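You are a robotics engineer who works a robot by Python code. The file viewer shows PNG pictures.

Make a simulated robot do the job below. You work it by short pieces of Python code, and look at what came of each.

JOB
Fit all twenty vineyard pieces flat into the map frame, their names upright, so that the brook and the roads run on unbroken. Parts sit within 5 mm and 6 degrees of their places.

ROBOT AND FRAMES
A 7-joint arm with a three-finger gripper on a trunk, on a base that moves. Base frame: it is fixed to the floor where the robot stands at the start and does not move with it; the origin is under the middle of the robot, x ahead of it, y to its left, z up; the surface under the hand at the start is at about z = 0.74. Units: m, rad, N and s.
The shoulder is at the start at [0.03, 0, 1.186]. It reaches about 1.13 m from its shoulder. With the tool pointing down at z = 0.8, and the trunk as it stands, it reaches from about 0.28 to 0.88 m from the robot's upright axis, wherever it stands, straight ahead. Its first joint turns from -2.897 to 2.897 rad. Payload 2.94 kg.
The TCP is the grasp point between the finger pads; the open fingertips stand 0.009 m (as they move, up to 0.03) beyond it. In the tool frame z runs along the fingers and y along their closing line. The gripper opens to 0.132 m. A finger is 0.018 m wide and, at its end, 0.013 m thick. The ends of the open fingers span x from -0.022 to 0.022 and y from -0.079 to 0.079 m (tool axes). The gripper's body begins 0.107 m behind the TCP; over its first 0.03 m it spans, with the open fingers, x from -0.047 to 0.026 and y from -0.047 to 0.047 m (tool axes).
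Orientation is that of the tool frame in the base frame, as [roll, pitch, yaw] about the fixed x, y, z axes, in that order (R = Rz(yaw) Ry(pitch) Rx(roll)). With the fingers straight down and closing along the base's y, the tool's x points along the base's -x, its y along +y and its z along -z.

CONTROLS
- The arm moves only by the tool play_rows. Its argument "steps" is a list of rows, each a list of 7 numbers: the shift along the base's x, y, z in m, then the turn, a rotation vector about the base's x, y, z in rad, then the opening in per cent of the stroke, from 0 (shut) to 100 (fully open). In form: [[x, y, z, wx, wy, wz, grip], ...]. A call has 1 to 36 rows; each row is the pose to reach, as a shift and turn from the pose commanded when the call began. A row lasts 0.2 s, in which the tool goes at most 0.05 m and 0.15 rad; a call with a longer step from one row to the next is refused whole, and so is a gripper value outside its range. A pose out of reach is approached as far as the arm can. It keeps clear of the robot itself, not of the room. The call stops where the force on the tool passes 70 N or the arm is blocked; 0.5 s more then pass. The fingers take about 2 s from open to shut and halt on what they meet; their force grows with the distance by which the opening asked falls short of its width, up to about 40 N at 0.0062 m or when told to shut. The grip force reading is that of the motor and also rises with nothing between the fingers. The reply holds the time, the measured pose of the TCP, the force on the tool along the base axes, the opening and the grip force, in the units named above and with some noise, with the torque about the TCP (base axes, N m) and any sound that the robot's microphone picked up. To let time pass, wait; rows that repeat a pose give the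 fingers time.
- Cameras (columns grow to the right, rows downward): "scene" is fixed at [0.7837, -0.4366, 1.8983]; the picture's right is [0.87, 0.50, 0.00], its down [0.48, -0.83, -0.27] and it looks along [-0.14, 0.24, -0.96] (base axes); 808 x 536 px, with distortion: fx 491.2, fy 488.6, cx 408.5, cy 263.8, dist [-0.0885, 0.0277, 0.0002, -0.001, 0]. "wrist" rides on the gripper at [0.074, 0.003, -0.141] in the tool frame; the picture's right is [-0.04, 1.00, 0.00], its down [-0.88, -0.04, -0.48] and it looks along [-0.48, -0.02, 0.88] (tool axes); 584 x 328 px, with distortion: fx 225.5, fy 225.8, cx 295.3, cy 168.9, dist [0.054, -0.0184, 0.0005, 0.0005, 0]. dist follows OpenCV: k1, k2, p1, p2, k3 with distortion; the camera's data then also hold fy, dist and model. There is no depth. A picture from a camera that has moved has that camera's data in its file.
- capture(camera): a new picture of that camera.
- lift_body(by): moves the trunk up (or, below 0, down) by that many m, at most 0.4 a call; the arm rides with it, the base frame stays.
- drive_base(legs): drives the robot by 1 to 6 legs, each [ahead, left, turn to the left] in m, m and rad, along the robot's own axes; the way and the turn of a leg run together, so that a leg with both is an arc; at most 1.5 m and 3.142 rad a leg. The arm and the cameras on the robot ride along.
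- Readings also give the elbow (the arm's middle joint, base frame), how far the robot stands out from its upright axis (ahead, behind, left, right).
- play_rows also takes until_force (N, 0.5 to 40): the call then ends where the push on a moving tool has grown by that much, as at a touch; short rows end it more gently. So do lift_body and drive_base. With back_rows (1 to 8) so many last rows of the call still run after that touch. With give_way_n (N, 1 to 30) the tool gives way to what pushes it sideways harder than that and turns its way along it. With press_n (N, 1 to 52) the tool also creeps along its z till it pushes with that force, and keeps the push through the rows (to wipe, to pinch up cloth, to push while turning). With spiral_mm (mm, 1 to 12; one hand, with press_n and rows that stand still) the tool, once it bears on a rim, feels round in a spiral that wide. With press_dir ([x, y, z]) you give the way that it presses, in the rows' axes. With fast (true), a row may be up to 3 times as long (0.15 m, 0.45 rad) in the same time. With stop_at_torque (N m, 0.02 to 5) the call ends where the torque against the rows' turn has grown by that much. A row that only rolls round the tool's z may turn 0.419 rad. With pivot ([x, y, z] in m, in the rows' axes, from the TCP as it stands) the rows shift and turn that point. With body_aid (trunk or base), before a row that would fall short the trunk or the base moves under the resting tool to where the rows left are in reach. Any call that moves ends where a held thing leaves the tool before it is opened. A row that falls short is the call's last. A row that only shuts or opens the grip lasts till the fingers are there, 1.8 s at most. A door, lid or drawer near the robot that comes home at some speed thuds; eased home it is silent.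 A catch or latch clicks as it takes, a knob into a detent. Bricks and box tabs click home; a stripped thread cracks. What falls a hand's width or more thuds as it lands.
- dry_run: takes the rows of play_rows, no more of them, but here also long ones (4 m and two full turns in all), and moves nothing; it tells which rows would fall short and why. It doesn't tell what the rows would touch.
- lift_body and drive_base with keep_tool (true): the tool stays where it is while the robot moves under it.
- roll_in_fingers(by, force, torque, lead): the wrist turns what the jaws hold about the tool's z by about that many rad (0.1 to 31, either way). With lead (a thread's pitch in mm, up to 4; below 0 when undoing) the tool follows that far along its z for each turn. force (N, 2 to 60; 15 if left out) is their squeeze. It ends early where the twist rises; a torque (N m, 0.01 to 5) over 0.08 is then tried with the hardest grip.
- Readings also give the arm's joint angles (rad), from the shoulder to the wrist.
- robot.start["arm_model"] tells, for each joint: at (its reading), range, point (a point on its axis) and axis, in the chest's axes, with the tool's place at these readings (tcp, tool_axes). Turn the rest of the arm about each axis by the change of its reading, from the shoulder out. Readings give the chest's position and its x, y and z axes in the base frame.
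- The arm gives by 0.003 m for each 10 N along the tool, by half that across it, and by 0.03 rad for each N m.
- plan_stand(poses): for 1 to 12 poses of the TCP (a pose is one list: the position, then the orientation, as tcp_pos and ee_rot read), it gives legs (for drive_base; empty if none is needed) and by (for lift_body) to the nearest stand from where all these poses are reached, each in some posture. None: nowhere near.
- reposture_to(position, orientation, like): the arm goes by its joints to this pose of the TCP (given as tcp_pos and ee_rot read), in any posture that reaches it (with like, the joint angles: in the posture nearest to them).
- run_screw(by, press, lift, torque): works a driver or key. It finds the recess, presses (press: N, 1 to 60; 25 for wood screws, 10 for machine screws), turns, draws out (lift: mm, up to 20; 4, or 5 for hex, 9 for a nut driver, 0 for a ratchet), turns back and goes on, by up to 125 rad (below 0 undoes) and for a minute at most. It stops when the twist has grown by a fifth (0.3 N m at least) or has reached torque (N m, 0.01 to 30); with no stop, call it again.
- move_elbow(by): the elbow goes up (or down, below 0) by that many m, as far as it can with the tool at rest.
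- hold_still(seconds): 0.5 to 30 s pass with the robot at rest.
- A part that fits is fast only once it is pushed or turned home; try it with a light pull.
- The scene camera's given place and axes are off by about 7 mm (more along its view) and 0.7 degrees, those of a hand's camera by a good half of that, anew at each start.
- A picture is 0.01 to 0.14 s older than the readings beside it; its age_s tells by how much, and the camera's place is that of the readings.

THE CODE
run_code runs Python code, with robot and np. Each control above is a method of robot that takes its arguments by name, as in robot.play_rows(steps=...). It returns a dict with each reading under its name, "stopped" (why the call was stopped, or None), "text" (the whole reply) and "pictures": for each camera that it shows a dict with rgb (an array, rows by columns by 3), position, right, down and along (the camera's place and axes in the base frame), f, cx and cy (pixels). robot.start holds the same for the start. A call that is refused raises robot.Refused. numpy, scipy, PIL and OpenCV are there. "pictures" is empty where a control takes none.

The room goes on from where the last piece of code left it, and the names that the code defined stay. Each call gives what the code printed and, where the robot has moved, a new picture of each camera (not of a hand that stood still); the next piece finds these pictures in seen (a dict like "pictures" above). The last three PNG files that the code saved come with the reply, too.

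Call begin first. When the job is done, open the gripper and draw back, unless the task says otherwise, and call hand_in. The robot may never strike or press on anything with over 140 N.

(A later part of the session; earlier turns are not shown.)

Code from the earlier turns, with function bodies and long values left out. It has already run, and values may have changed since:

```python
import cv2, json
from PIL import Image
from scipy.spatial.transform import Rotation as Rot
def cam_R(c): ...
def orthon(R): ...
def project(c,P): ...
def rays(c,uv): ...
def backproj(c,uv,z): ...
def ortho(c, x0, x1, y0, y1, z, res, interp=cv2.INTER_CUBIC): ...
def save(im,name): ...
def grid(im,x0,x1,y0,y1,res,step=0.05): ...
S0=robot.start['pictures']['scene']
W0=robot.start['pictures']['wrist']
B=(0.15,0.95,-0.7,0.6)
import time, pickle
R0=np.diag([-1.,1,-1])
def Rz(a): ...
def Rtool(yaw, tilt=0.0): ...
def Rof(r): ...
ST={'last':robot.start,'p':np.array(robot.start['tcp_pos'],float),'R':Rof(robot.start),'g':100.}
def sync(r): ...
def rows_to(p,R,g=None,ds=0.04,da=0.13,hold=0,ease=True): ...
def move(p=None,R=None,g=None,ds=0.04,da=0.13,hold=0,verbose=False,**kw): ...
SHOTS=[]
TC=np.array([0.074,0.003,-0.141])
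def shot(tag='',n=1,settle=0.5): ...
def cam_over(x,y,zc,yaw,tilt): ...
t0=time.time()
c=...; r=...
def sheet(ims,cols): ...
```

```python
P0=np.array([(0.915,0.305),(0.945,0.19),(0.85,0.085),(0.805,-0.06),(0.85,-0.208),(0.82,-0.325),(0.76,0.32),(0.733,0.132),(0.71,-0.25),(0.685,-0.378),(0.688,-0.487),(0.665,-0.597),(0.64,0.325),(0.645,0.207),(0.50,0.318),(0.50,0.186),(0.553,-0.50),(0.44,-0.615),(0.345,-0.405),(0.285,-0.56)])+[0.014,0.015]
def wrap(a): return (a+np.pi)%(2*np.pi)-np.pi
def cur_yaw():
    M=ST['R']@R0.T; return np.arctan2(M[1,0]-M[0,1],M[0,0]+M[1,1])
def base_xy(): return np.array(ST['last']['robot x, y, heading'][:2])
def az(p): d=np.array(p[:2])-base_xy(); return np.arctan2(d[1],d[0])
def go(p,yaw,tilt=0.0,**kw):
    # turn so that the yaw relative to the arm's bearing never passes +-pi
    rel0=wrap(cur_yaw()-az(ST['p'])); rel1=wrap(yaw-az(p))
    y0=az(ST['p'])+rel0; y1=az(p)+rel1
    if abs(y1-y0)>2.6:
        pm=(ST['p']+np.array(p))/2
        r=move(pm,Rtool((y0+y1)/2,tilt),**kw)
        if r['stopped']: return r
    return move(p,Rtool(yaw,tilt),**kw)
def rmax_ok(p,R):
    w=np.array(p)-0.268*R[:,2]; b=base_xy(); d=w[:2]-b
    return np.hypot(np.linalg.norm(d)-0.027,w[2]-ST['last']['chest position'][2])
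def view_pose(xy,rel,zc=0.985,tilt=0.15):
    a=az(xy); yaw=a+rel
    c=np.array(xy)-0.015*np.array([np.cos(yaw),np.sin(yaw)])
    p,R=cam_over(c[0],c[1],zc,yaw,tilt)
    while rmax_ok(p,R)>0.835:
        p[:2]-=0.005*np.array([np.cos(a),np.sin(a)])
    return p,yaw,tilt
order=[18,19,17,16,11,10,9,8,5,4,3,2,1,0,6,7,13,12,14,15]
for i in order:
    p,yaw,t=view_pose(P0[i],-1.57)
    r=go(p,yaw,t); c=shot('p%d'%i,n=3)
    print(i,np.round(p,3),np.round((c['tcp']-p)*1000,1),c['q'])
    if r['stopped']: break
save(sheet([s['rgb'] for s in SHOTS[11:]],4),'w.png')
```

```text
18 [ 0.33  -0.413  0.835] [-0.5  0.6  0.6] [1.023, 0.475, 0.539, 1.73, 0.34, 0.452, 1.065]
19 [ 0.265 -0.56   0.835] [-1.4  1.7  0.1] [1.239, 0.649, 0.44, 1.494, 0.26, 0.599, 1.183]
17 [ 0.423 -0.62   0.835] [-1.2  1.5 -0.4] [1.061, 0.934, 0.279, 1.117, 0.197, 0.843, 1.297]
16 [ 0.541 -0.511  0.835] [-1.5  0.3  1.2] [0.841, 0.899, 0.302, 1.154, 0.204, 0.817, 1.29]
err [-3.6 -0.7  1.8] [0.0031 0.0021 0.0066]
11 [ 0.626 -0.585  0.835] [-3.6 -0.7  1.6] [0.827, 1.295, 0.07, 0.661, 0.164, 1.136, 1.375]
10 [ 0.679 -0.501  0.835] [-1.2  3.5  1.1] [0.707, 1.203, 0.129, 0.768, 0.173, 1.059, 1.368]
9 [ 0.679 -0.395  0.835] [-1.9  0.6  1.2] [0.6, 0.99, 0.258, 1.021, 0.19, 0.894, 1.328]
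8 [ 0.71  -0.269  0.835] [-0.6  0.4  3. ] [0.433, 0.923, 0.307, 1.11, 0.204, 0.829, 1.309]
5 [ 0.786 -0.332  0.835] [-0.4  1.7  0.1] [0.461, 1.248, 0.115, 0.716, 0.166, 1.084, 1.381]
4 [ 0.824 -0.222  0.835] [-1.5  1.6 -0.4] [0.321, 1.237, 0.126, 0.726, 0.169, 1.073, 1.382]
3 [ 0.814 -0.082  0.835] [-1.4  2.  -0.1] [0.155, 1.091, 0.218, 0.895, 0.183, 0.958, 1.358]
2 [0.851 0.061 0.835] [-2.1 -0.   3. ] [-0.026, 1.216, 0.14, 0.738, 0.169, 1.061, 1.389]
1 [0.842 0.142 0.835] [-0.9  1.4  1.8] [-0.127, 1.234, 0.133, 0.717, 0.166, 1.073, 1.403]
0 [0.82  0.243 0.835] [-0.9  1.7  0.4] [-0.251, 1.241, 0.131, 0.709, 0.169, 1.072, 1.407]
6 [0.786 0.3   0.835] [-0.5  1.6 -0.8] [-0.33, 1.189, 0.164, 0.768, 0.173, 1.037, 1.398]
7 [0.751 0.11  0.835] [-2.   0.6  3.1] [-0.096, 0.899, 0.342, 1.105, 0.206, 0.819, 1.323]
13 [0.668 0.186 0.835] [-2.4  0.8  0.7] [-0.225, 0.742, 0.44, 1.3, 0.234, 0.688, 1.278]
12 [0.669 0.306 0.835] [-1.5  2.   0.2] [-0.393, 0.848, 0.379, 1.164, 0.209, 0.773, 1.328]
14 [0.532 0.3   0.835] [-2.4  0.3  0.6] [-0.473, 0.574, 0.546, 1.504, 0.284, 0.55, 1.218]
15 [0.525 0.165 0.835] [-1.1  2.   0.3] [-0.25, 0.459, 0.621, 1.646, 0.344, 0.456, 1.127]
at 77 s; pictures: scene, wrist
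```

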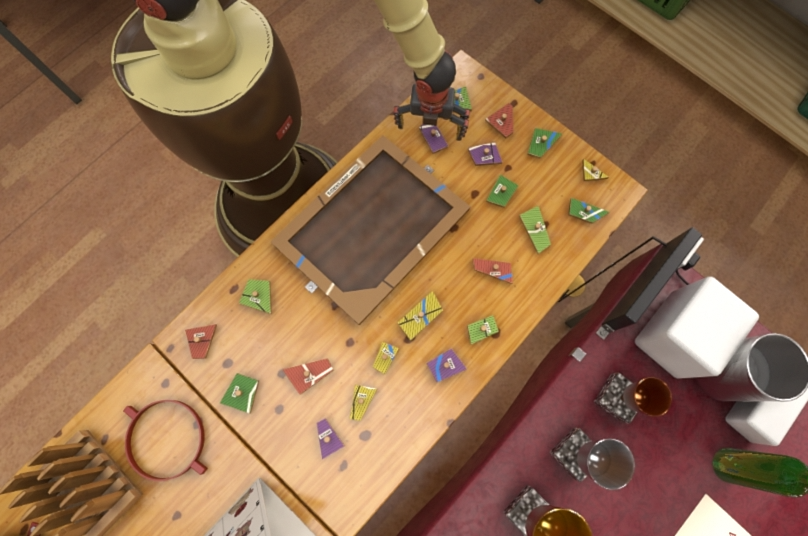

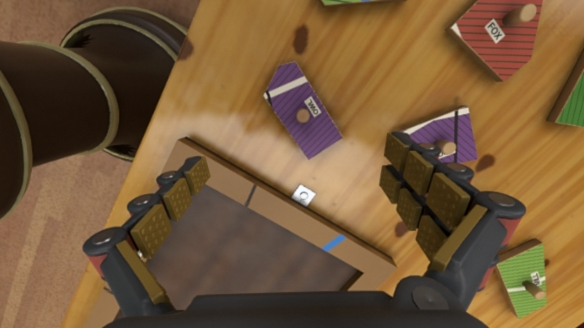

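View /workdir/runs/start0/w.png

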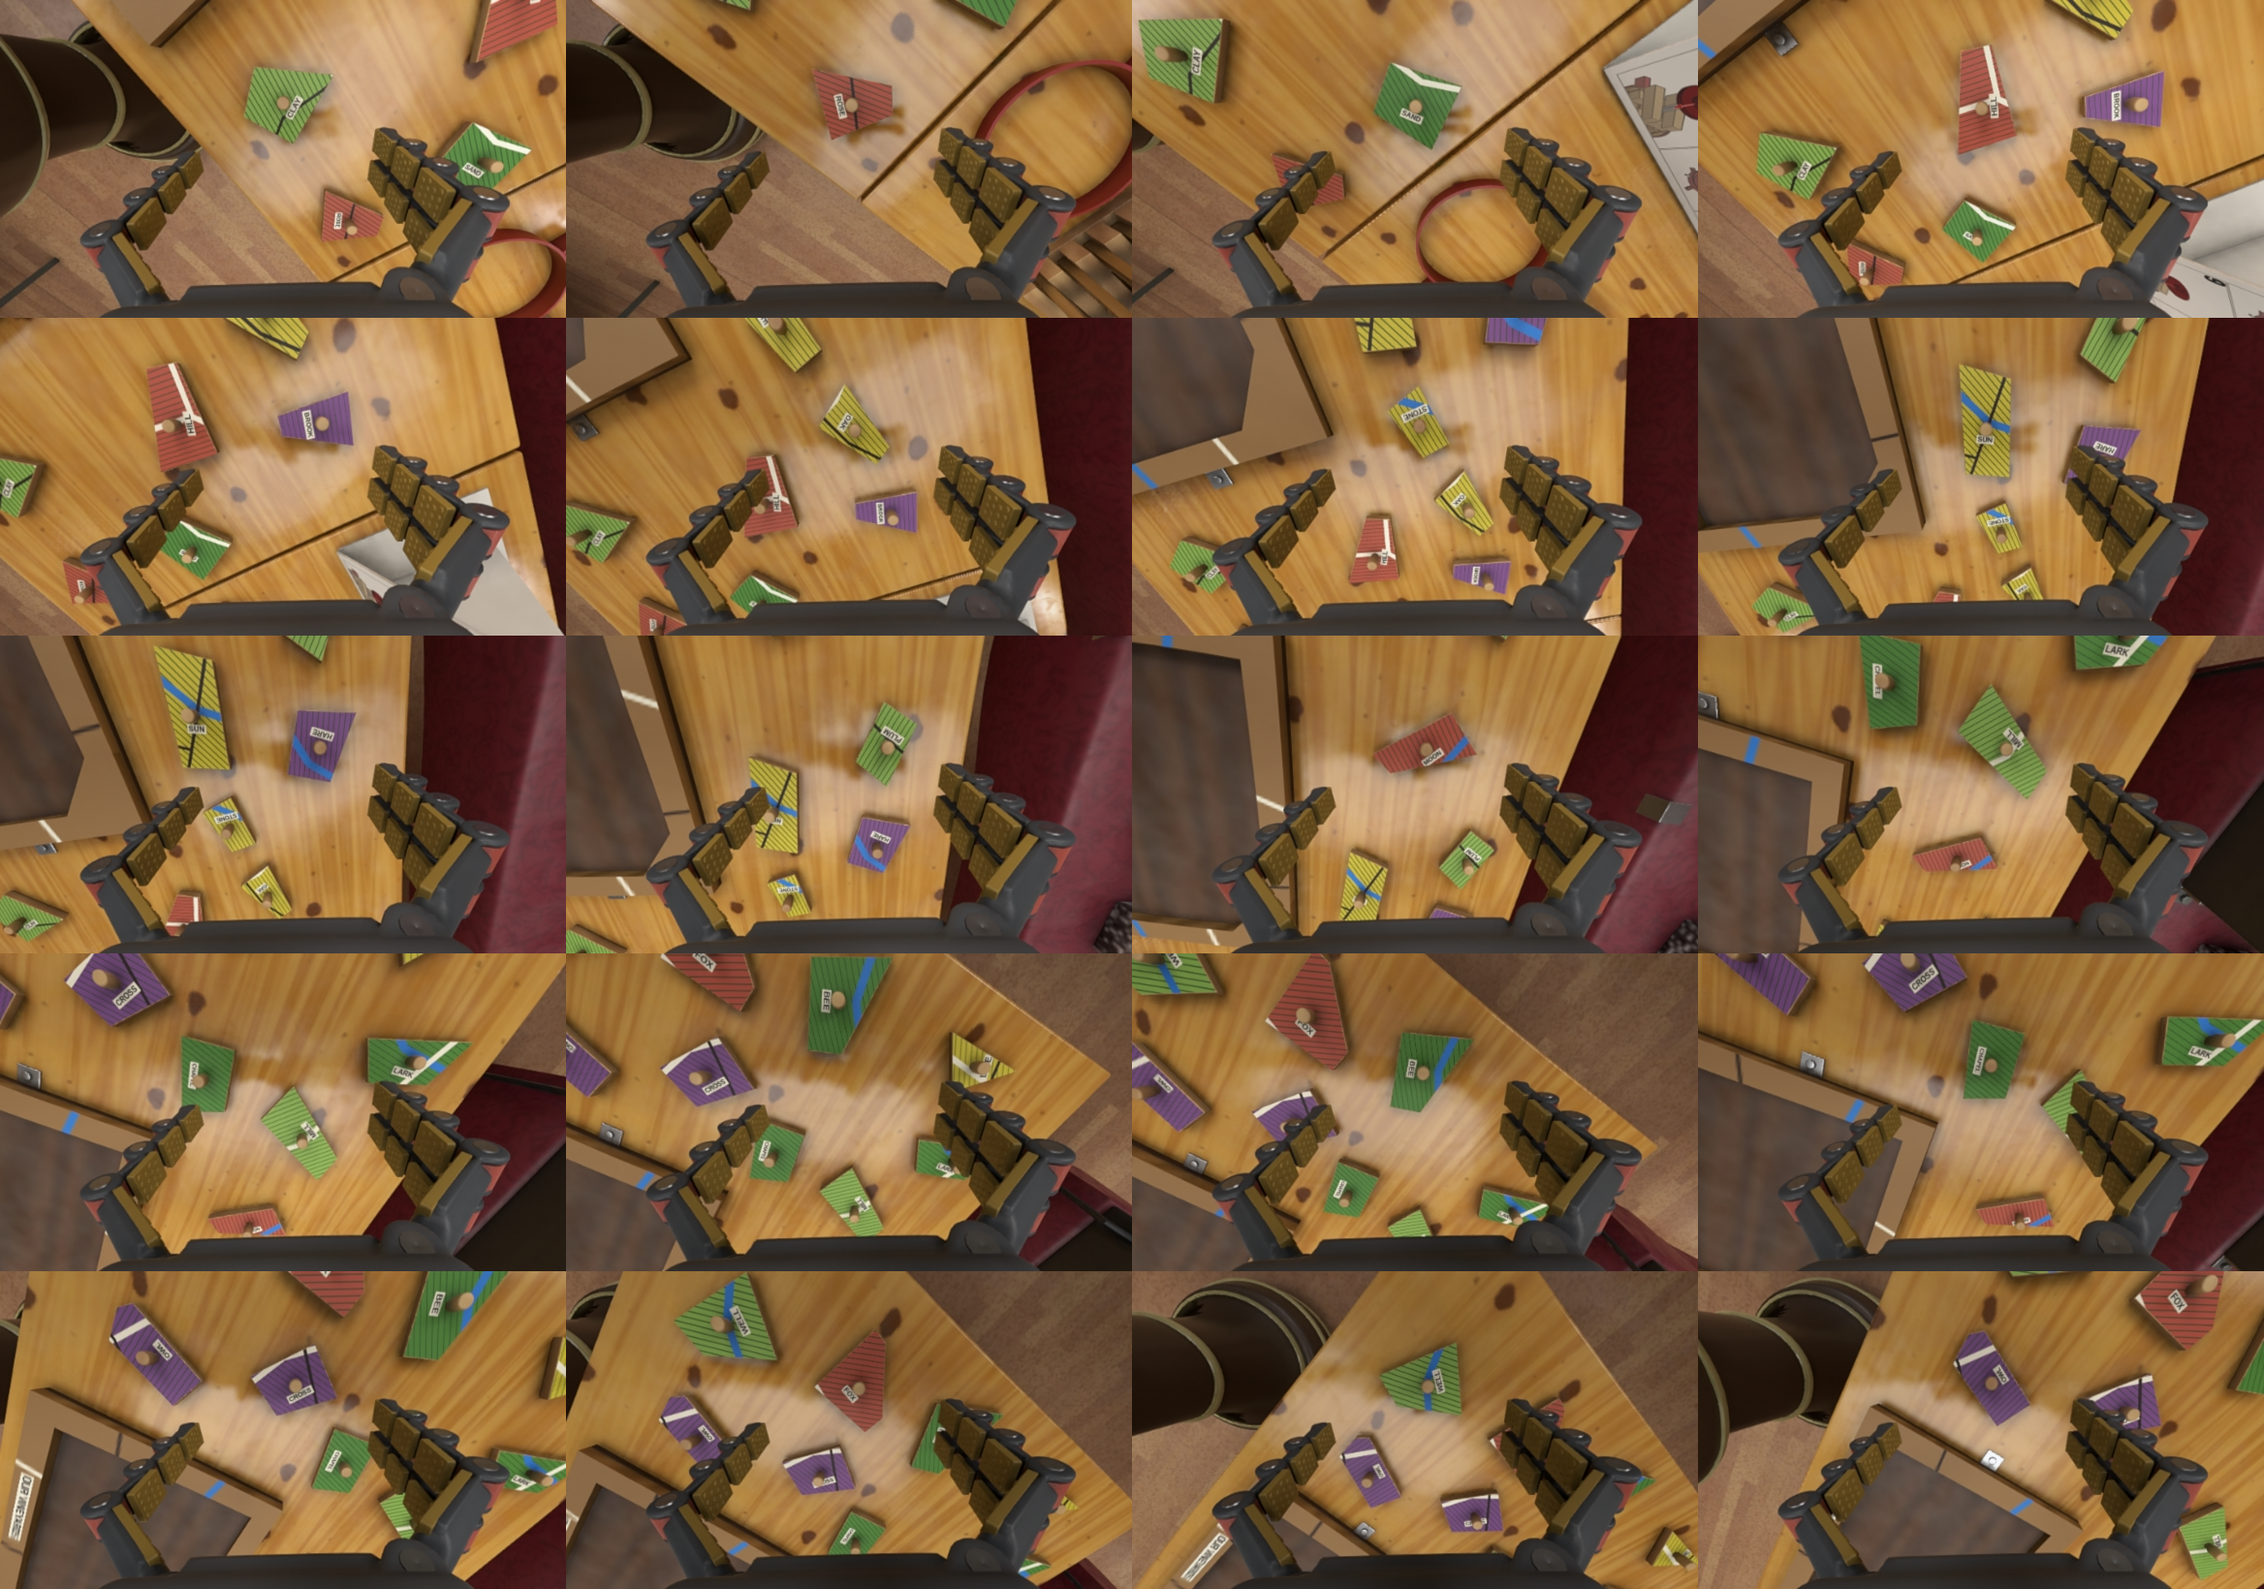

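```python
n0=len(SHOTS)
move(ST['p']+[0,0,0.03])
for i in order[::-1]:
    p,yaw,t=view_pose(P0[i],1.57)
    r=go(p,yaw,t); c=shot('p%d'%i,n=3)
    if r['stopped']: break
for i in order:
    p,yaw,t=view_pose(P0[i],2.75 if np.linalg.norm(P0[i])>0.8 else 0.0,zc=0.975,tilt=0.1)
    if i in (0,1): p,yaw,t=view_pose(P0[i],2.75,zc=0.975,tilt=0.0)
    r=go(p,yaw,t); c=shot('p%d'%i,n=3)
    print(i,np.round(p,3),np.round((c['tcp']-p)*1000,1),c['q'])
    if r['stopped']: break
pickle.dump(SHOTS,open('shots.pkl','wb'))
print(len(SHOTS))
```

```text
err [-3.1  1.9  2. ] [-0.0039 -0.0025  0.0003]
18 [ 0.387 -0.425  0.827] [0.1 0.6 1.4] [0.869, 0.548, 0.634, 1.45, -0.014, 0.611, -0.035]
19 [ 0.318 -0.586  0.827] [-0.1  1.9  1.7] [1.112, 0.752, 0.51, 1.194, -0.009, 0.78, -0.033]
17 [ 0.478 -0.637  0.827] [-2.1  0.5 -0.2] [0.96, 1.138, 0.264, 0.75, -0.003, 1.086, -0.035]
16 [ 0.599 -0.516  0.827] [-1.9  0.4  1.5] [0.737, 1.086, 0.295, 0.806, -0.003, 1.045, -0.03]
11 [ 0.661 -0.541  0.827] [-1.2  2.2 -0. ] [0.696, 1.145, 0.248, 0.757, -0.049, 0.899, -2.707]
10 [ 0.68  -0.433  0.827] [-2.1  1.2  0.4] [0.576, 0.967, 0.365, 0.96, -0.056, 0.759, -2.691]
9 [ 0.733 -0.384  0.827] [0.3 1.  1.1] [0.501, 1.229, 0.197, 0.658, 0.0, 1.148, -0.023]
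8 [ 0.765 -0.252  0.827] [-0.4  2.7  1.4] [0.328, 1.122, 0.267, 0.771, -0.002, 1.07, -0.016]
5 [ 0.803 -0.278  0.827] [-0.6  1.   0.8] [0.332, 1.105, 0.271, 0.806, -0.051, 0.867, -2.691]
4 [ 0.829 -0.165  0.827] [-0.4  1.2  0.4] [0.19, 1.086, 0.286, 0.829, -0.051, 0.845, -2.688]
err [-3.   2.7  1.1] [ 0.0019  0.0002 -0.0049]
3 [ 0.78  -0.023  0.827] [-3.   3.   1.1] [0.014, 0.873, 0.421, 1.072, -0.061, 0.681, -2.662]
err [-0.6  3.7  1.5] [-0.0019  0.0026 -0.0028]
2 [0.822 0.115 0.827] [-0.7  3.8  1.3] [-0.161, 1.028, 0.323, 0.89, -0.059, 0.806, -2.665]
1 [0.833 0.204 0.834] [0.  1.3 0.6] [-0.25, 1.236, 0.171, 0.663, 0.002, 1.068, -2.716]
0 [0.799 0.302 0.834] [ 0.5 -0.2 -1. ] [-0.374, 1.23, 0.175, 0.668, -0.002, 1.066, -2.709]
6 [0.729 0.337 0.827] [-0.8  2.4  1.3] [-0.466, 0.949, 0.375, 0.976, -0.063, 0.744, -2.651]
7 [0.791 0.153 0.827] [-1.9  1.5  1.2] [-0.199, 1.115, 0.274, 0.777, 0.0, 1.07, -0.003]
13 [0.702 0.234 0.827] [-0.1  0.1 -0.4] [-0.335, 0.906, 0.412, 1.014, 0.0, 0.902, 0.009]
12 [0.695 0.358 0.827] [-2.1  1.6  2.3] [-0.499, 1.04, 0.323, 0.859, -0.003, 1.014, 0.012]
14 [0.553 0.355 0.827] [-1.   2.7  1. ] [-0.6, 0.705, 0.539, 1.251, -0.003, 0.74, 0.028]
15 [0.557 0.215 0.827] [-2.3  0.8 -0. ] [-0.389, 0.567, 0.625, 1.422, -0.002, 0.62, 0.01]
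71
at 194 s; pictures: scene, wrist
```

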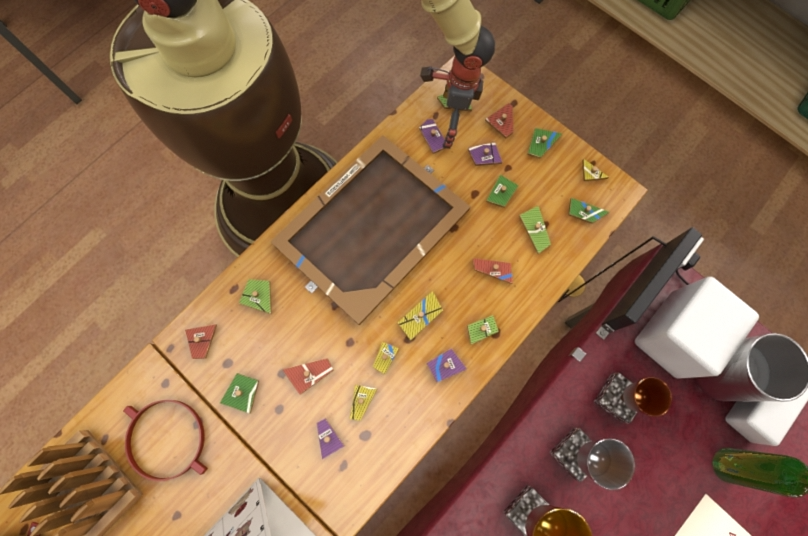

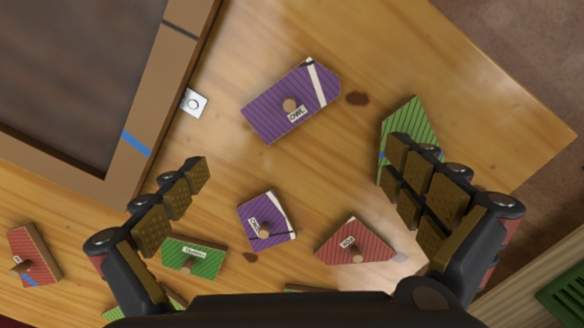

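```python
st=np.stack([s['rgb'] for s in SHOTS]).astype(np.float32)
med=np.median(st,0).astype(np.uint8)
GM=np.zeros((328,584),np.uint8)
cv2.fillPoly(GM,[np.array([(209,153),(183,154),(178,168),(158,171),(153,191),(126,198),(126,221),(80,238),(80,256),(112,305),(118,314),(95,328),(500,328),(470,312),(492,285),(502,255),(520,240),(530,205),(505,188),(478,190),(477,168),(445,160),(442,143),(415,140),(405,128),(386,130),(381,160),(377,186),(395,217),(415,238),(428,265),(420,274),(397,277),(391,288),(192,292),(180,306),(172,302),(152,262),(172,232),(192,208),(213,178)],np.int32)],255)
v=med.copy(); v[GM>0]=(v[GM>0]*0.6+np.array([0,100,0])).astype(np.uint8)
save(cv2.resize(v,None,fx=2,fy=2),'m.png')
def ortho2(c,x0,x1,y0,y1,z,res,mask=None,interp=cv2.INTER_CUBIC):
    nx=int(round((x1-x0)/res)); ny=int(round((y1-y0)/res))
    xs=x1-res*np.arange(nx); ys=y1-res*np.arange(ny)
    X,Y=np.meshgrid(xs,ys,indexing='ij')
    uv=project(c,np.stack([X,Y,np.full_like(X,z)],-1)).astype(np.float32)
    im=cv2.remap(c['rgb'],uv[...,0],uv[...,1],interp)
    ok=np.full(c['rgb'].shape[:2],255,np.uint8); ok[:2]=0;ok[-2:]=0;ok[:,:2]=0;ok[:,-2:]=0
    if mask is not None: ok[mask>0]=0
    return im,cv2.remap(ok,uv[...,0],uv[...,1],cv2.INTER_NEAREST)
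sift=cv2.SIFT_create(contrastThreshold=0.015)
FE=[]
res=0.0007
t0=time.time()
for c in SHOTS:
    cx,cy,cz=c['position']; h=(cz-0.75)*1.05
    x1=cx+h;y1=cy+h
    im,ok=ortho2(c,cx-h,x1,cy-h,y1,0.75,res,GM)
    ok=cv2.erode(ok,np.ones((15,15),np.uint8))
    kp,de=sift.detectAndCompute(cv2.cvtColor(im,cv2.COLOR_RGB2GRAY),ok)
    xy=np.array([(x1-(k.pt[1]-0.25)*res,y1-(k.pt[0]-0.25)*res) for k in kp])
    uv=project(c,np.c_[xy,np.full(len(xy),0.75)])
    FE.append(dict(xy=xy,uv=uv,de=de,ang=np.array([k.angle for k in kp]),size=np.array([k.size for k in kp])))
print([len(f['xy']) for f in FE],time.time()-t0)
```

```text
[896, 1016, 702, 911, 786, 383, 362, 769, 696, 737, 403, 931, 484, 887, 913, 598, 464, 674, 624, 660, 705, 528, 720, 914, 933, 790, 722, 702, 712, 635, 514, 745, 535, 654, 724, 975, 580, 606, 852, 650, 678, 508, 620, 617, 671, 632, 552, 740, 864, 622, 802, 878, 638, 660, 746, 643, 618, 886, 833, 685, 672, 890, 938, 734, 690, 754, 1053, 622, 776, 680, 501] 19.39397954940796
at 194 s; pictures: m.png
```

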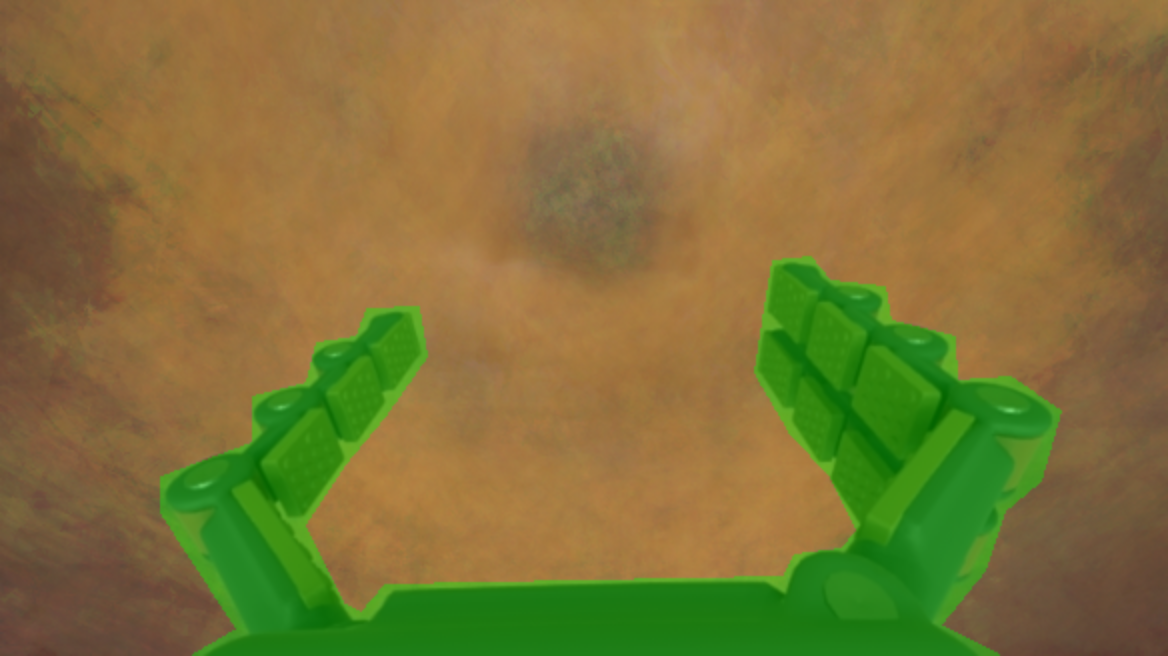

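```python
from scipy.optimize import least_squares
import scipy.sparse as sp
def match(a,b):
    D=np.linalg.norm(a['xy'][:,None]-b['xy'][None],axis=2)
    ia=np.where(D.min(1)<0.02)[0]; ib=np.where(D.min(0)<0.02)[0]
    if len(ia)<10 or len(ib)<10: return []
    A=a['de'][ia];Bq=b['de'][ib]
    d=np.sqrt(np.maximum((A**2).sum(1)[:,None]+(Bq**2).sum(1)[None]-2*A@Bq.T,0))
    da=np.abs((a['ang'][ia][:,None]-b['ang'][ib][None]+180)%360-180)
    sr=np.abs(np.log(a['size'][ia][:,None]/b['size'][ib][None]))
    d=np.where((D[np.ix_(ia,ib)]<0.02)&(da<20)&(sr<0.3),d,1e4)
    j=d.argmin(1); s=np.sort(d,1)
    ok=(s[:,0]<170)&(s[:,0]<0.7*s[:,1])&(d.argmin(0)[j]==np.arange(len(ia)))
    return [(ia[k],ib[j[k]]) for k in np.where(ok)[0]]
par={}
def find(x):
    while par.setdefault(x,x)!=x:
        par[x]=par[par[x]]; x=par[x]
    return x
t0=time.time()
for i in range(len(SHOTS)):
    for j in range(i+1,len(SHOTS)):
        if np.linalg.norm(SHOTS[i]['position'][:2]-SHOTS[j]['position'][:2])>0.35: continue
        for a,b in match(FE[i],FE[j]):
            if FE[i]['size'][a]<14: par[find((i,a))]=find((j,b))
tr={}
for k in list(par): tr.setdefault(find(k),[]).append(k)
tracks=[t for t in tr.values() if len(t)>=3 and len(set(a for a,b in t))==len(t)]
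print(len(tracks),sum(map(len,tracks)),time.time()-t0)
def triang(obs):
    A=np.zeros((3,3));b=np.zeros(3)
    for c,uv in obs:
        d=rays(c,uv)[0]; d/=np.linalg.norm(d); M=np.eye(3)-np.outer(d,d); A+=M; b+=M@c['position']
    return np.linalg.solve(A+1e-9*np.eye(3),b),np.linalg.eigvalsh(A)[0]
T=[]
for t in tracks:
    X,ev=triang([(SHOTS[a],FE[a]['uv'][b]) for a,b in t])
    if ev>0.03 and 0.70<X[2]<0.80: T.append((t,X))
print(len(T))
oi=np.array([a for t,X in T for a,b in t]); op=np.array([k for k,(t,X) in enumerate(T) for _ in t]); ouv=np.array([FE[a]['uv'][b] for t,X in T for a,b in t])
X0=np.array([X for t,X in T]); print(np.bincount(oi))
```

```text
1806 8579 25.319794416427612
1576
[ 86 153 103 131  72  33  79 118  81 136  76 107  33 121 148  97  85 118
 145 180 142  90 101 117 132  96 110 138 114  67  61 115  45  97 135 175
  84 106 119  80  68  83 128 118 146 151 113 132 106  75 108 106  42  79
 128  92 133 202 181 147 128 120 147 103  93  79 146 125 123 100  78]
at 194 s; pictures: none, as the robot has not moved
```

```python
offs=np.array([c['Rt'].T@(c['position']-c['tcp']) for c in SHOTS]); print(offs.mean(0),offs.std(0))
Rtc_all=[c['Rt'].T@cam_R(c).T for c in SHOTS]; Rtc=orthon(np.mean(Rtc_all,0)); TC=offs.mean(0)
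print(np.std([Rot.from_matrix(a@Rtc.T).as_rotvec() for a in Rtc_all],0))
import scipy.sparse.linalg as spl
CP=np.array([c['position'] for c in SHOTS]); CR=np.array([orthon(cam_R(c)) for c in SHOTS])
wi=SHOTS[0]
def proj_n(Q,df=0,dcx=0,dcy=0):
    x=Q[:,0]/Q[:,2];y=Q[:,1]/Q[:,2];k1,k2,p1,p2,k3=wi['dist'];r2=x*x+y*y;rad=1+k1*r2+k2*r2*r2
    return np.c_[(wi['f']+df)*(x*rad+2*p1*x*y+p2*(r2+2*x*x))+wi['cx']+dcx,(wi['fy']+df)*(y*rad+p1*(r2+2*y*y)+2*p2*x*y)+wi['cy']+dcy]
def poses(he,dp):
    Rm=Rot.from_rotvec(he[3:6]).as_matrix()[None]@CR
    pos=CP+np.einsum('nji,j->ni',CR,he[:3])+dp[:,:3]
    Rm=Rm@Rot.from_rotvec(-dp[:,3:]).as_matrix()
    return pos,Rm
def resid(he,dp,X):
    pos,Rm=poses(he,dp)
    return proj_n(np.einsum('nij,nj->ni',Rm[oi],X[op]-pos[oi]),*he[6:9])-ouv
def BA(sig_t,sig_r,sig_i=1e-4,iters=12,sig=0.2):
    he=np.zeros(9); dp=np.zeros((len(CP),6)); X=X0.copy(); n=len(oi); N=9+dp.size+X.size
    for it in range(iters):
        r=resid(he,dp,X); e=np.linalg.norm(r,axis=1); w=1/np.sqrt(1+(e/(0.4 if it>2 else 2))**2)/sig
        I=[];J=[];V=[]; eps=1e-6; rows=np.arange(2*n).reshape(n,2)
        def add(col,r2): I.append(rows.ravel());J.append(np.repeat(col,2));V.append(((r2-r)/eps*w[:,None]).ravel())
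        for k in range(9):
            h=he.copy();h[k]+=eps;add(np.full(n,k),resid(h,dp,X))
        for k in range(6):
            d=dp.copy();d[:,k]+=eps;add(9+oi*6+k,resid(he,d,X))
        for k in range(3):
            x=X.copy();x[:,k]+=eps;add(9+dp.size+op*3+k,resid(he,dp,x))
        Jm=sp.csr_matrix((np.concatenate(V),(np.concatenate(I),np.concatenate(J))),shape=(2*n,N))
        pw=np.r_[[1/0.01**2]*3,[1/0.02**2]*3,[1/sig_i**2]*3,np.tile([1/sig_t**2]*3+[1/sig_r**2]*3,len(CP)),np.full(X.size,1.)]
        x0=np.r_[he,dp.ravel(),(X-X0).ravel()]
        dx=spl.spsolve((Jm.T@Jm+sp.diags(pw)).tocsc(),-(Jm.T@(r*w[:,None]).ravel())-pw*x0)
        he+=dx[:9];dp+=dx[9:9+dp.size].reshape(-1,6);X+=dx[9+dp.size:].reshape(-1,3)
    e=np.linalg.norm(resid(he,dp,X),axis=1)
    print('he',np.round(he[:3]*1000,2),np.round(he[3:6],5),np.round(he[6:],2),'med err',np.median(e),'dp std',np.round(dp.std(0)*1000,2))
    return he,dp,X,e
_=BA(1e-6,1e-6); _=BA(3e-4,1e-3,sig_i=3); he,dp,Xb,eb=BA(3e-4,1e-3)
h,b=np.histogram(Xb[:,2],np.arange(0.73,0.79,0.001)); print([(round(x,3),int(n)) for x,n in zip(b,h)])
```

```text
[ 0.07398828  0.00338226 -0.14119778] [0.00113429 0.00140451 0.0008047 ]
[0.00135948 0.00153215 0.0013485 ]
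he [ 1.01 -3.17 -3.68] [0.00463 0.00147 0.00231] [ 0. -0. -0.] med err 0.5575950922535701 dp std [0. 0. 0. 0. 0. 0.]
he [ 0.74 -3.43 -3.3 ] [0.00401 0.00163 0.00244] [ 0.11 -0.39 -0.25] med err 0.14726486558502583 dp std [0.39 0.48 0.53 0.93 0.84 0.88]
he [ 1.16 -3.09 -3.54] [0.00422 0.00158 0.00271] [ 0. -0. -0.] med err 0.14866736497961658 dp std [0.4  0.49 0.53 0.92 0.85 0.88]
[(np.float64(0.73), 3), (np.float64(0.731), 5), (np.float64(0.732), 3), (np.float64(0.733), 5), (np.float64(0.734), 6), (np.float64(0.735), 20), (np.float64(0.736), 131), (np.float64(0.737), 107), (np.float64(0.738), 12), (np.float64(0.739), 18), (np.float64(0.74), 10), (np.float64(0.741), 14), (np.float64(0.742), 10), (np.float64(0.743), 13), (np.float64(0.744), 15), (np.float64(0.745), 4), (np.float64(0.746), 17), (np.float64(0.747), 29), (np.float64(0.748), 288), (np.float64(0.749), 670), (np.float64(0.75), 46), (np.float64(0.751), 13), (np.float64(0.752), 14), (np.float64(0.753), 17), (np.float64(0.754), 6), (np.float64(0.755), 6), (np.float64(0.756), 15), (np.float64(0.757), 15), (np.float64(0.758), 9), (np.float64(0.759), 4), (np.float64(0.76), 5), (np.float64(0.761), 3), (np.float64(0.762), 3), (np.float64(0.763), 2), (np.float64(0.764), 0), (np.float64(0.765), 1), (np.float64(0.766), 3), (np.float64(0.767), 3), (np.float64(0.768), 4), (np.float64(0.769), 1), (np.float64(0.77), 1), (np.float64(0.771), 1), (np.float64(0.772), 0), (np.float64(0.773), 0), (np.float64(0.774), 1), (np.float64(0.775), 1), (np.float64(0.776), 0), (np.float64(0.777), 1), (np.float64(0.778), 0), (np.float64(0.779), 0), (np.float64(0.78), 0), (np.float64(0.781), 0), (np.float64(0.782), 0), (np.float64(0.783), 0), (np.float64(0.784), 0), (np.float64(0.785), 0), (np.float64(0.786), 0), (np.float64(0.787), 1), (np.float64(0.788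), 0), (np.float64(0.789), 0)]
at 194 s; pictures: none, as the robot has not moved
```

```python
np.set_printoptions(linewidth=200,suppress=True,precision=4)
he,dp,Xb,eb=BA(1.2e-3,2e-3)
pos,Rm=poses(he,dp)
for name,pp,RR in [('tcp',[c['tcp'] for c in SHOTS],[c['Rt'] for c in SHOTS]),('cmd',[c['cmd_p'] for c in SHOTS],[c['cmd_R'] for c in SHOTS])]:
    o=np.array([R.T@(q-p) for q,p,R in zip(pos,pp,RR)]); Ms=[R.T@M.T for R,M in zip(RR,Rm)]; Mm=orthon(np.mean(Ms,0))
    ew=np.array([q-p-R@o.mean(0) for q,p,R in zip(pos,pp,RR)])
    print(name,o.mean(0),o.std(0)*1000,ew.mean(0)*1000,ew.std(0)*1000,np.std([Rot.from_matrix(a@Mm.T).as_rotvec() for a in Ms],0)*1000)
for k in range(0,71,2):
    c=SHOTS[k]
    print(k,np.round((c['position']-c['tcp']-c['Rt']@TC)*1000,1),np.round((c['tcp']-c['cmd_p'])*1000,1),np.round(dp[k]*1000,1),np.round(c['Rt'].T@(c['position']-c['tcp'])*1000,1))
for k in range(4):
    r=robot.hold_still(seconds=0.5); c=robot.capture(camera='wrist')['pictures']['wrist']; print(r['tcp_pos'],r['ee_rot'],c['position'],c['along'],r['chest position'])
```

```text
he [ 1.15 -3.14 -3.28] [0.0041 0.0015 0.0028] [ 0. -0. -0.] med err 0.14720758783523594 dp std [0.54 0.66 0.59 0.92 1.05 0.95]
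tcp [ 0.0783  0.0047 -0.1426] [1.0887 1.2491 0.6258] [-1.2292  0.616  -0.0093] [0.6805 0.6329 0.6189] [1.2788 1.4166 1.0262]
cmd [ 0.0786  0.0049 -0.1433] [2.1514 2.2828 0.8113] [-2.1963  1.8033 -0.0041] [0.9939 0.9356 0.7478] [2.6895 2.4371 2.5436]
0 [-2.4  1.2 -0.7] [-0.5  0.8  1.5] [ 0.3 -0.1  0.6 -1.1  0.6 -1.5] [  76.6    4.1 -140.4]
2 [-0.9  1.7 -0.6] [-0.7  2.1  1. ] [-0.1 -0.5  0.7  0.5 -0.8  0.1] [  73.6    5.3 -140.6]
4 [-1.8  1.6 -0.6] [0.4 0.6 0.9] [-1.2 -0.3 -0.2 -0.2 -1.5  0.2] [  71.7    4.2 -141.1]
6 [ 0.3 -0.5 -0.3] [-1.7  1.5  0.8] [-0.   0.8  0.4  1.9  0.2 -0.2] [  73.5    3.  -140.9]
8 [-1.2  0.4  1.6] [-0.7  0.8 -1. ] [-0.6  0.1  0.2  0.7  0.  -0.5] [  74.5    2.1 -142.7]
10 [0.5 0.1 0.8] [-2.3  1.3  1.1] [-0.9  0.3 -0.4  1.6 -1.8  0.3] [  74.2    3.9 -142. ]
12 [-1.  -0.2  0.2] [-1.4  1.7  0.1] [ 0.5 -0.1 -0.1  0.1 -0.  -1.3] [  73.     3.1 -141.5]
14 [-0.6  2.5  0.4] [-1.5  0.3  1.2] [-0.5 -0.8 -1.1  0.1 -0.2  1.6] [  75.6    1.3 -141.4]
16 [-0.7 -0.6 -0.9] [-1.2  3.5  1.1] [-1.   0.3  0.9 -0.4 -0.1  0.4] [  73.     3.1 -140.5]
18 [-1.6  1.4 -0.8] [-0.6  0.4  3. ] [ 0.2 -0.   0.5 -0.1 -1.2  0.6] [  74.7    1.5 -140.3]
20 [-1.9  1.3 -0.2] [-1.5  1.6 -0.4] [-0.5 -0.4  0.3  0.1 -2.   0.8] [  74.8    1.2 -140.9]
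22 [-2.4  1.9 -0.9] [-2.1 -0.   3. ] [ 0.9 -1.4  0.2 -0.5 -1.5 -1.1] [  76.     1.2 -140. ]
24 [-1.1  0.6 -0.5] [-0.9  1.7  0.4] [ 0.  -0.3 -0.3  1.2  0.8  0.1] [  74.9    2.5 -140.5]
26 [-1.4  0.2 -1.4] [-2.   0.6  3.1] [-0.4  0.4  0.7 -1.1  1.  -0.3] [  74.3    2.1 -139.7]
28 [-1.  -0.3 -0.3] [-1.5  2.   0.2] [ 0.4  0.2 -0.2  0.   0.8 -0.6] [  74.1    2.4 -140.8]
30 [-0.7  0.8  0.4] [-1.1  2.   0.3] [ 0.2  0.1 -0.4  0.3  0.1  0.4] [  75.     3.  -141.5]
32 [-2.2  0.2 -0.2] [-1.2  1.2  1. ] [ 0.5  1.1 -0.5 -0.3  0.8  1.5] [  72.6    5.1 -141.2]
34 [-0.2 -0.3 -0.4] [-2.7  1.7  2.3] [-0.5  0.7 -0.4  0.8  0.3 -0.4] [  74.1    3.6 -140.8]
36 [-0.2  0.4  0.6] [-1.1  1.8 -0.5] [-0.7 -0.1 -0.2  0.1  1.2  0.7] [  73.6    3.4 -141.9]
38 [-0.6  1.4 -0.7] [ 0.  -1.4  0.1] [-0.3  0.2  1.1  2.5 -1.4  0.5] [  72.4    3.7 -140.7]
40 [-1.2  2.  -2.6] [-3.3  2.4  2.9] [ 0.2 -1.8  0.9  0.8 -0.5  1.7] [  71.7    4.7 -138.9]
42 [-1.3  0.4  0.4] [-1.5 -0.4  0.1] [ 0.2  0.1  0.6 -0.9 -1.7  1.1] [  74.2    4.7 -141.6]
44 [-1.7  0.9  0.3] [0.3 0.9 0.8] [0.4 0.  0.2 0.3 0.3 0.8] [  74.     5.3 -141.5]
46 [-1.7 -0.4  1.1] [-1.8  2.4  0.9] [ 0.3  0.2 -1.3 -0.5 -0.  -0.6] [  75.5    4.4 -142.1]
48 [-1.   0.1  2.4] [-0.7  1.  -1.1] [ 0.1  0.8 -0.5 -0.5  2.   0. ] [  75.1    4.1 -143.4]
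50 [-2.5  1.7  0.2] [-1.1  0.6  1.2] [ 0.2 -1.7 -0.8 -0.1  0.9  0.7] [  74.7    6.3 -141.3]
52 [-2.3  1.2 -0.1] [-0.1  1.9  1.7] [ 0.6 -1.2 -0.3 -0.5  0.5  1.9] [  76.1    1.9 -140.8]
54 [-0.   0.5 -0.2] [-1.9  0.4  1.5] [-0.6  1.2  0.6 -0.4 -0.   0.2] [  74.3    3.7 -141. ]
56 [-0.8  0.5 -0.9] [-2.1  1.2  0.4] [-0.3  0.5  0.6  0.6  0.8 -0.3] [  73.1    3.8 -140.4]
58 [-1.5 -0.7  1. ] [-0.4  2.7  1.4] [ 0.1  0.6 -0.5 -1.1  0.  -1.2] [  75.3    2.2 -142.1]
60 [ 0.   1.8 -0.5] [-0.4  1.2  0.4] [-0.6 -0.8  0.2  0.9  2.2 -0.6] [  73.     1.9 -140.8]
62 [-1.6 -1.3 -1.4] [-0.7  3.8  1.3] [-0.   0.3  0.8  0.5 -0.7  0.4] [  72.6    5.1 -140. ]
64 [-0.7  1.7  0.7] [ 0.5 -0.2 -1. ] [ 0.7 -0.2 -0.2 -0.4  1.2 -1.8] [  73.2    1.8 -141.9]
66 [-1.3  0.4  1.3] [-1.9  1.5  1.2] [-0.6 -0.2 -0.9 -0.1 -2.5 -1.1] [  75.3    4.  -142.3]
68 [-1.3  1.1  0.9] [-2.1  1.6  2.3] [ 0.4  0.  -1.   0.8  1.6  2.9] [  74.7    4.9 -142.1]
70 [ 0.3 -0.9  0.8] [-2.3  0.8 -0. ] [-1.3  0.9 -0.8 -0.4  0.2  2.1] [  74.1    2.4 -142. ]
[0.5543, 0.2156, 0.8273] [-3.14, -0.098, -2.763] [0.4976 0.1959 0.9759] [ 0.3693  0.1223 -0.9212] [0.0056, 0.0044, 1.2009]
[0.5546, 0.2151, 0.8268] [-3.14, -0.098, -2.763] [0.4976 0.1959 0.9759] [ 0.3692  0.1224 -0.9212] [0.0056, 0.0044, 1.2009]
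[0.5546, 0.215, 0.8268] [-3.14, -0.098, -2.763] [0.4976 0.1959 0.9759] [ 0.3692  0.1223 -0.9213] [0.0056, 0.0044, 1.2009]
[0.5546, 0.2151, 0.8268] [-3.14, -0.098, -2.763] [0.4976 0.1959 0.9759] [ 0.3692  0.1224 -0.9212] [0.0056, 0.0044, 1.2009]
at 196 s; pictures: scene, wrist
```

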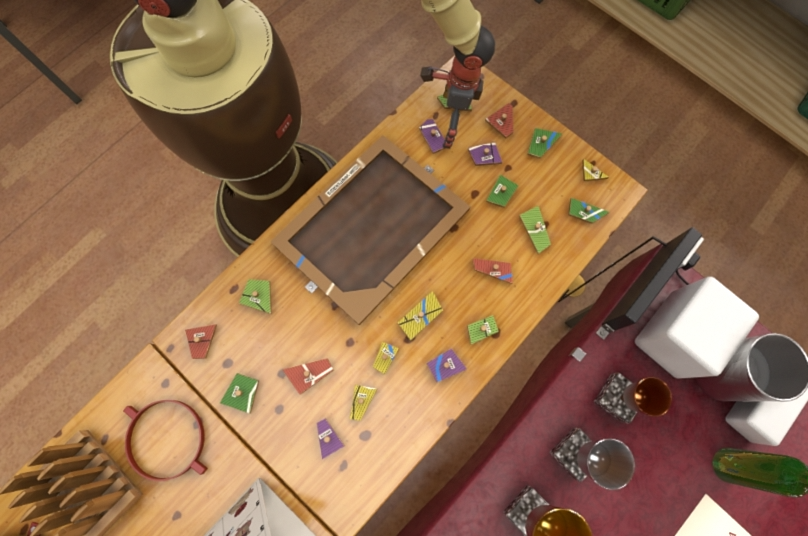

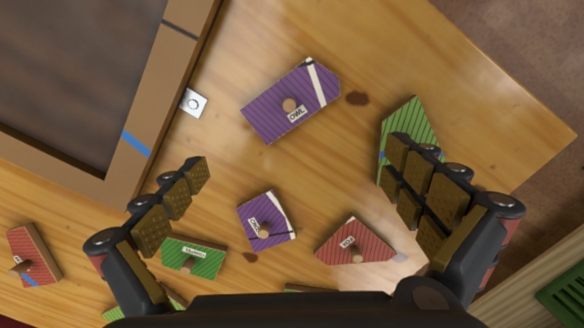

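```python
he,dp,Xb,eb=BA(6e-4,1e-3)
pos,Rm=poses(he,dp)
CAM=[]
for c,p,M in zip(SHOTS,pos,Rm):
    d=dict(c); d['position']=p; d['right'],d['down'],d['along']=M; CAM.append(d)
HE=he.copy()
for lo,hi in [(0.735,0.7385),(0.7475,0.7505)]:
    m=(Xb[:,2]>lo)&(Xb[:,2]<hi); A=np.c_[np.ones(m.sum()),Xb[m,0]-0.6,Xb[m,1]]
    co=np.linalg.lstsq(A,Xb[m,2],rcond=None)[0]; print(co,np.std(A@co-Xb[m,2]))
m=(Xb[:,0]>0.33)&(Xb[:,0]<0.7)&(Xb[:,1]>-0.3)&(Xb[:,1]<0.11); print(np.sort(Xb[m,2]))
ZT=0.749
def views_of(xy,maxang=0.75,maxh=0.3):
    out=[]
    for k,c in enumerate(CAM):
        d=np.array([xy[0],xy[1],ZT])-c['position']; ang=np.arctan2(np.linalg.norm(d[:2]),-d[2])
        uv=project(c,[xy[0],xy[1],ZT])
        if ang<maxang and -d[2]<maxh and 10<uv[0]<574 and 10<uv[1]<318 and GM[int(uv[1]),int(uv[0])]==0: out.append((ang,k))
    return [k for a,k in sorted(out)]
def fuse(xy,h=0.075,res=0.0003,nv=6,z=None):
    ims=[];oks=[]
    for k in views_of(xy)[:nv]:
        im,ok=ortho2(CAM[k],xy[0]-h,xy[0]+h,xy[1]-h,xy[1]+h,ZT if z is None else z,res,GM,cv2.INTER_LANCZOS4)
        a=im.astype(np.float32); a[ok==0]=np.nan; ims.append(a)
    import warnings
    with warnings.catch_warnings():
        warnings.simplefilter('ignore'); f=np.nanmedian(ims,0)
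    return np.nan_to_num(f).astype(np.uint8)
FU=[fuse(P0[i]) for i in range(20)]
def lab(im,t):
    im=im.copy(); cv2.putText(im,str(t),(5,22),0,0.8,(0,0,0),2); return im
for n in range(2): save(sheet([lab(FU[i],i) for i in range(12*n,min(20,12*n+12))],4),'p%d.png'%n)
```

```text
he [ 1.16 -3.07 -3.54] [0.0042 0.0016 0.0027] [ 0. -0. -0.] med err 0.14771831553315368 dp std [0.49 0.61 0.58 0.69 0.72 0.86]
[ 0.7369 -0.0002 -0.0001] 0.0005538441155134686
[ 0.7491  0.0003 -0.0001] 0.0003776817333354784
[0.7315 0.736  0.7362 0.7364 0.7365 0.7367 0.7367 0.7367 0.7368 0.7368 0.7369 0.7369 0.7369 0.7369 0.7369 0.7369 0.7369 0.7369 0.737  0.737  0.7371 0.7371 0.7371 0.7372 0.7372 0.7374 0.7375 0.7375
 0.7378 0.7391 0.7398 0.7426 0.7443 0.7465 0.7472 0.7474 0.7476 0.7479 0.7479 0.7484 0.7486 0.7487 0.7487 0.7487 0.7489 0.7489 0.749  0.749  0.749  0.749  0.749  0.749  0.7491 0.7491 0.7491 0.7491
 0.7491 0.7491 0.7491 0.7491 0.7491 0.7491 0.7491 0.7491 0.7491 0.7491 0.7491 0.7492 0.7492 0.7492 0.7492 0.7492 0.7492 0.7492 0.7492 0.7493 0.7493 0.7493 0.7493 0.7493 0.7496 0.7497 0.7502 0.7503
 0.7531 0.7542 0.7555 0.7557 0.7562 0.7565 0.7567 0.7567 0.7569 0.757  0.757  0.7571 0.7571 0.7571 0.7572 0.7572 0.7572 0.7572 0.7574 0.7574 0.7575 0.7576 0.7578 0.7578 0.7581 0.7581 0.7583 0.7585
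 0.7601 0.7602 0.769 ]
at 196 s; pictures: p0.png, p1.png
```

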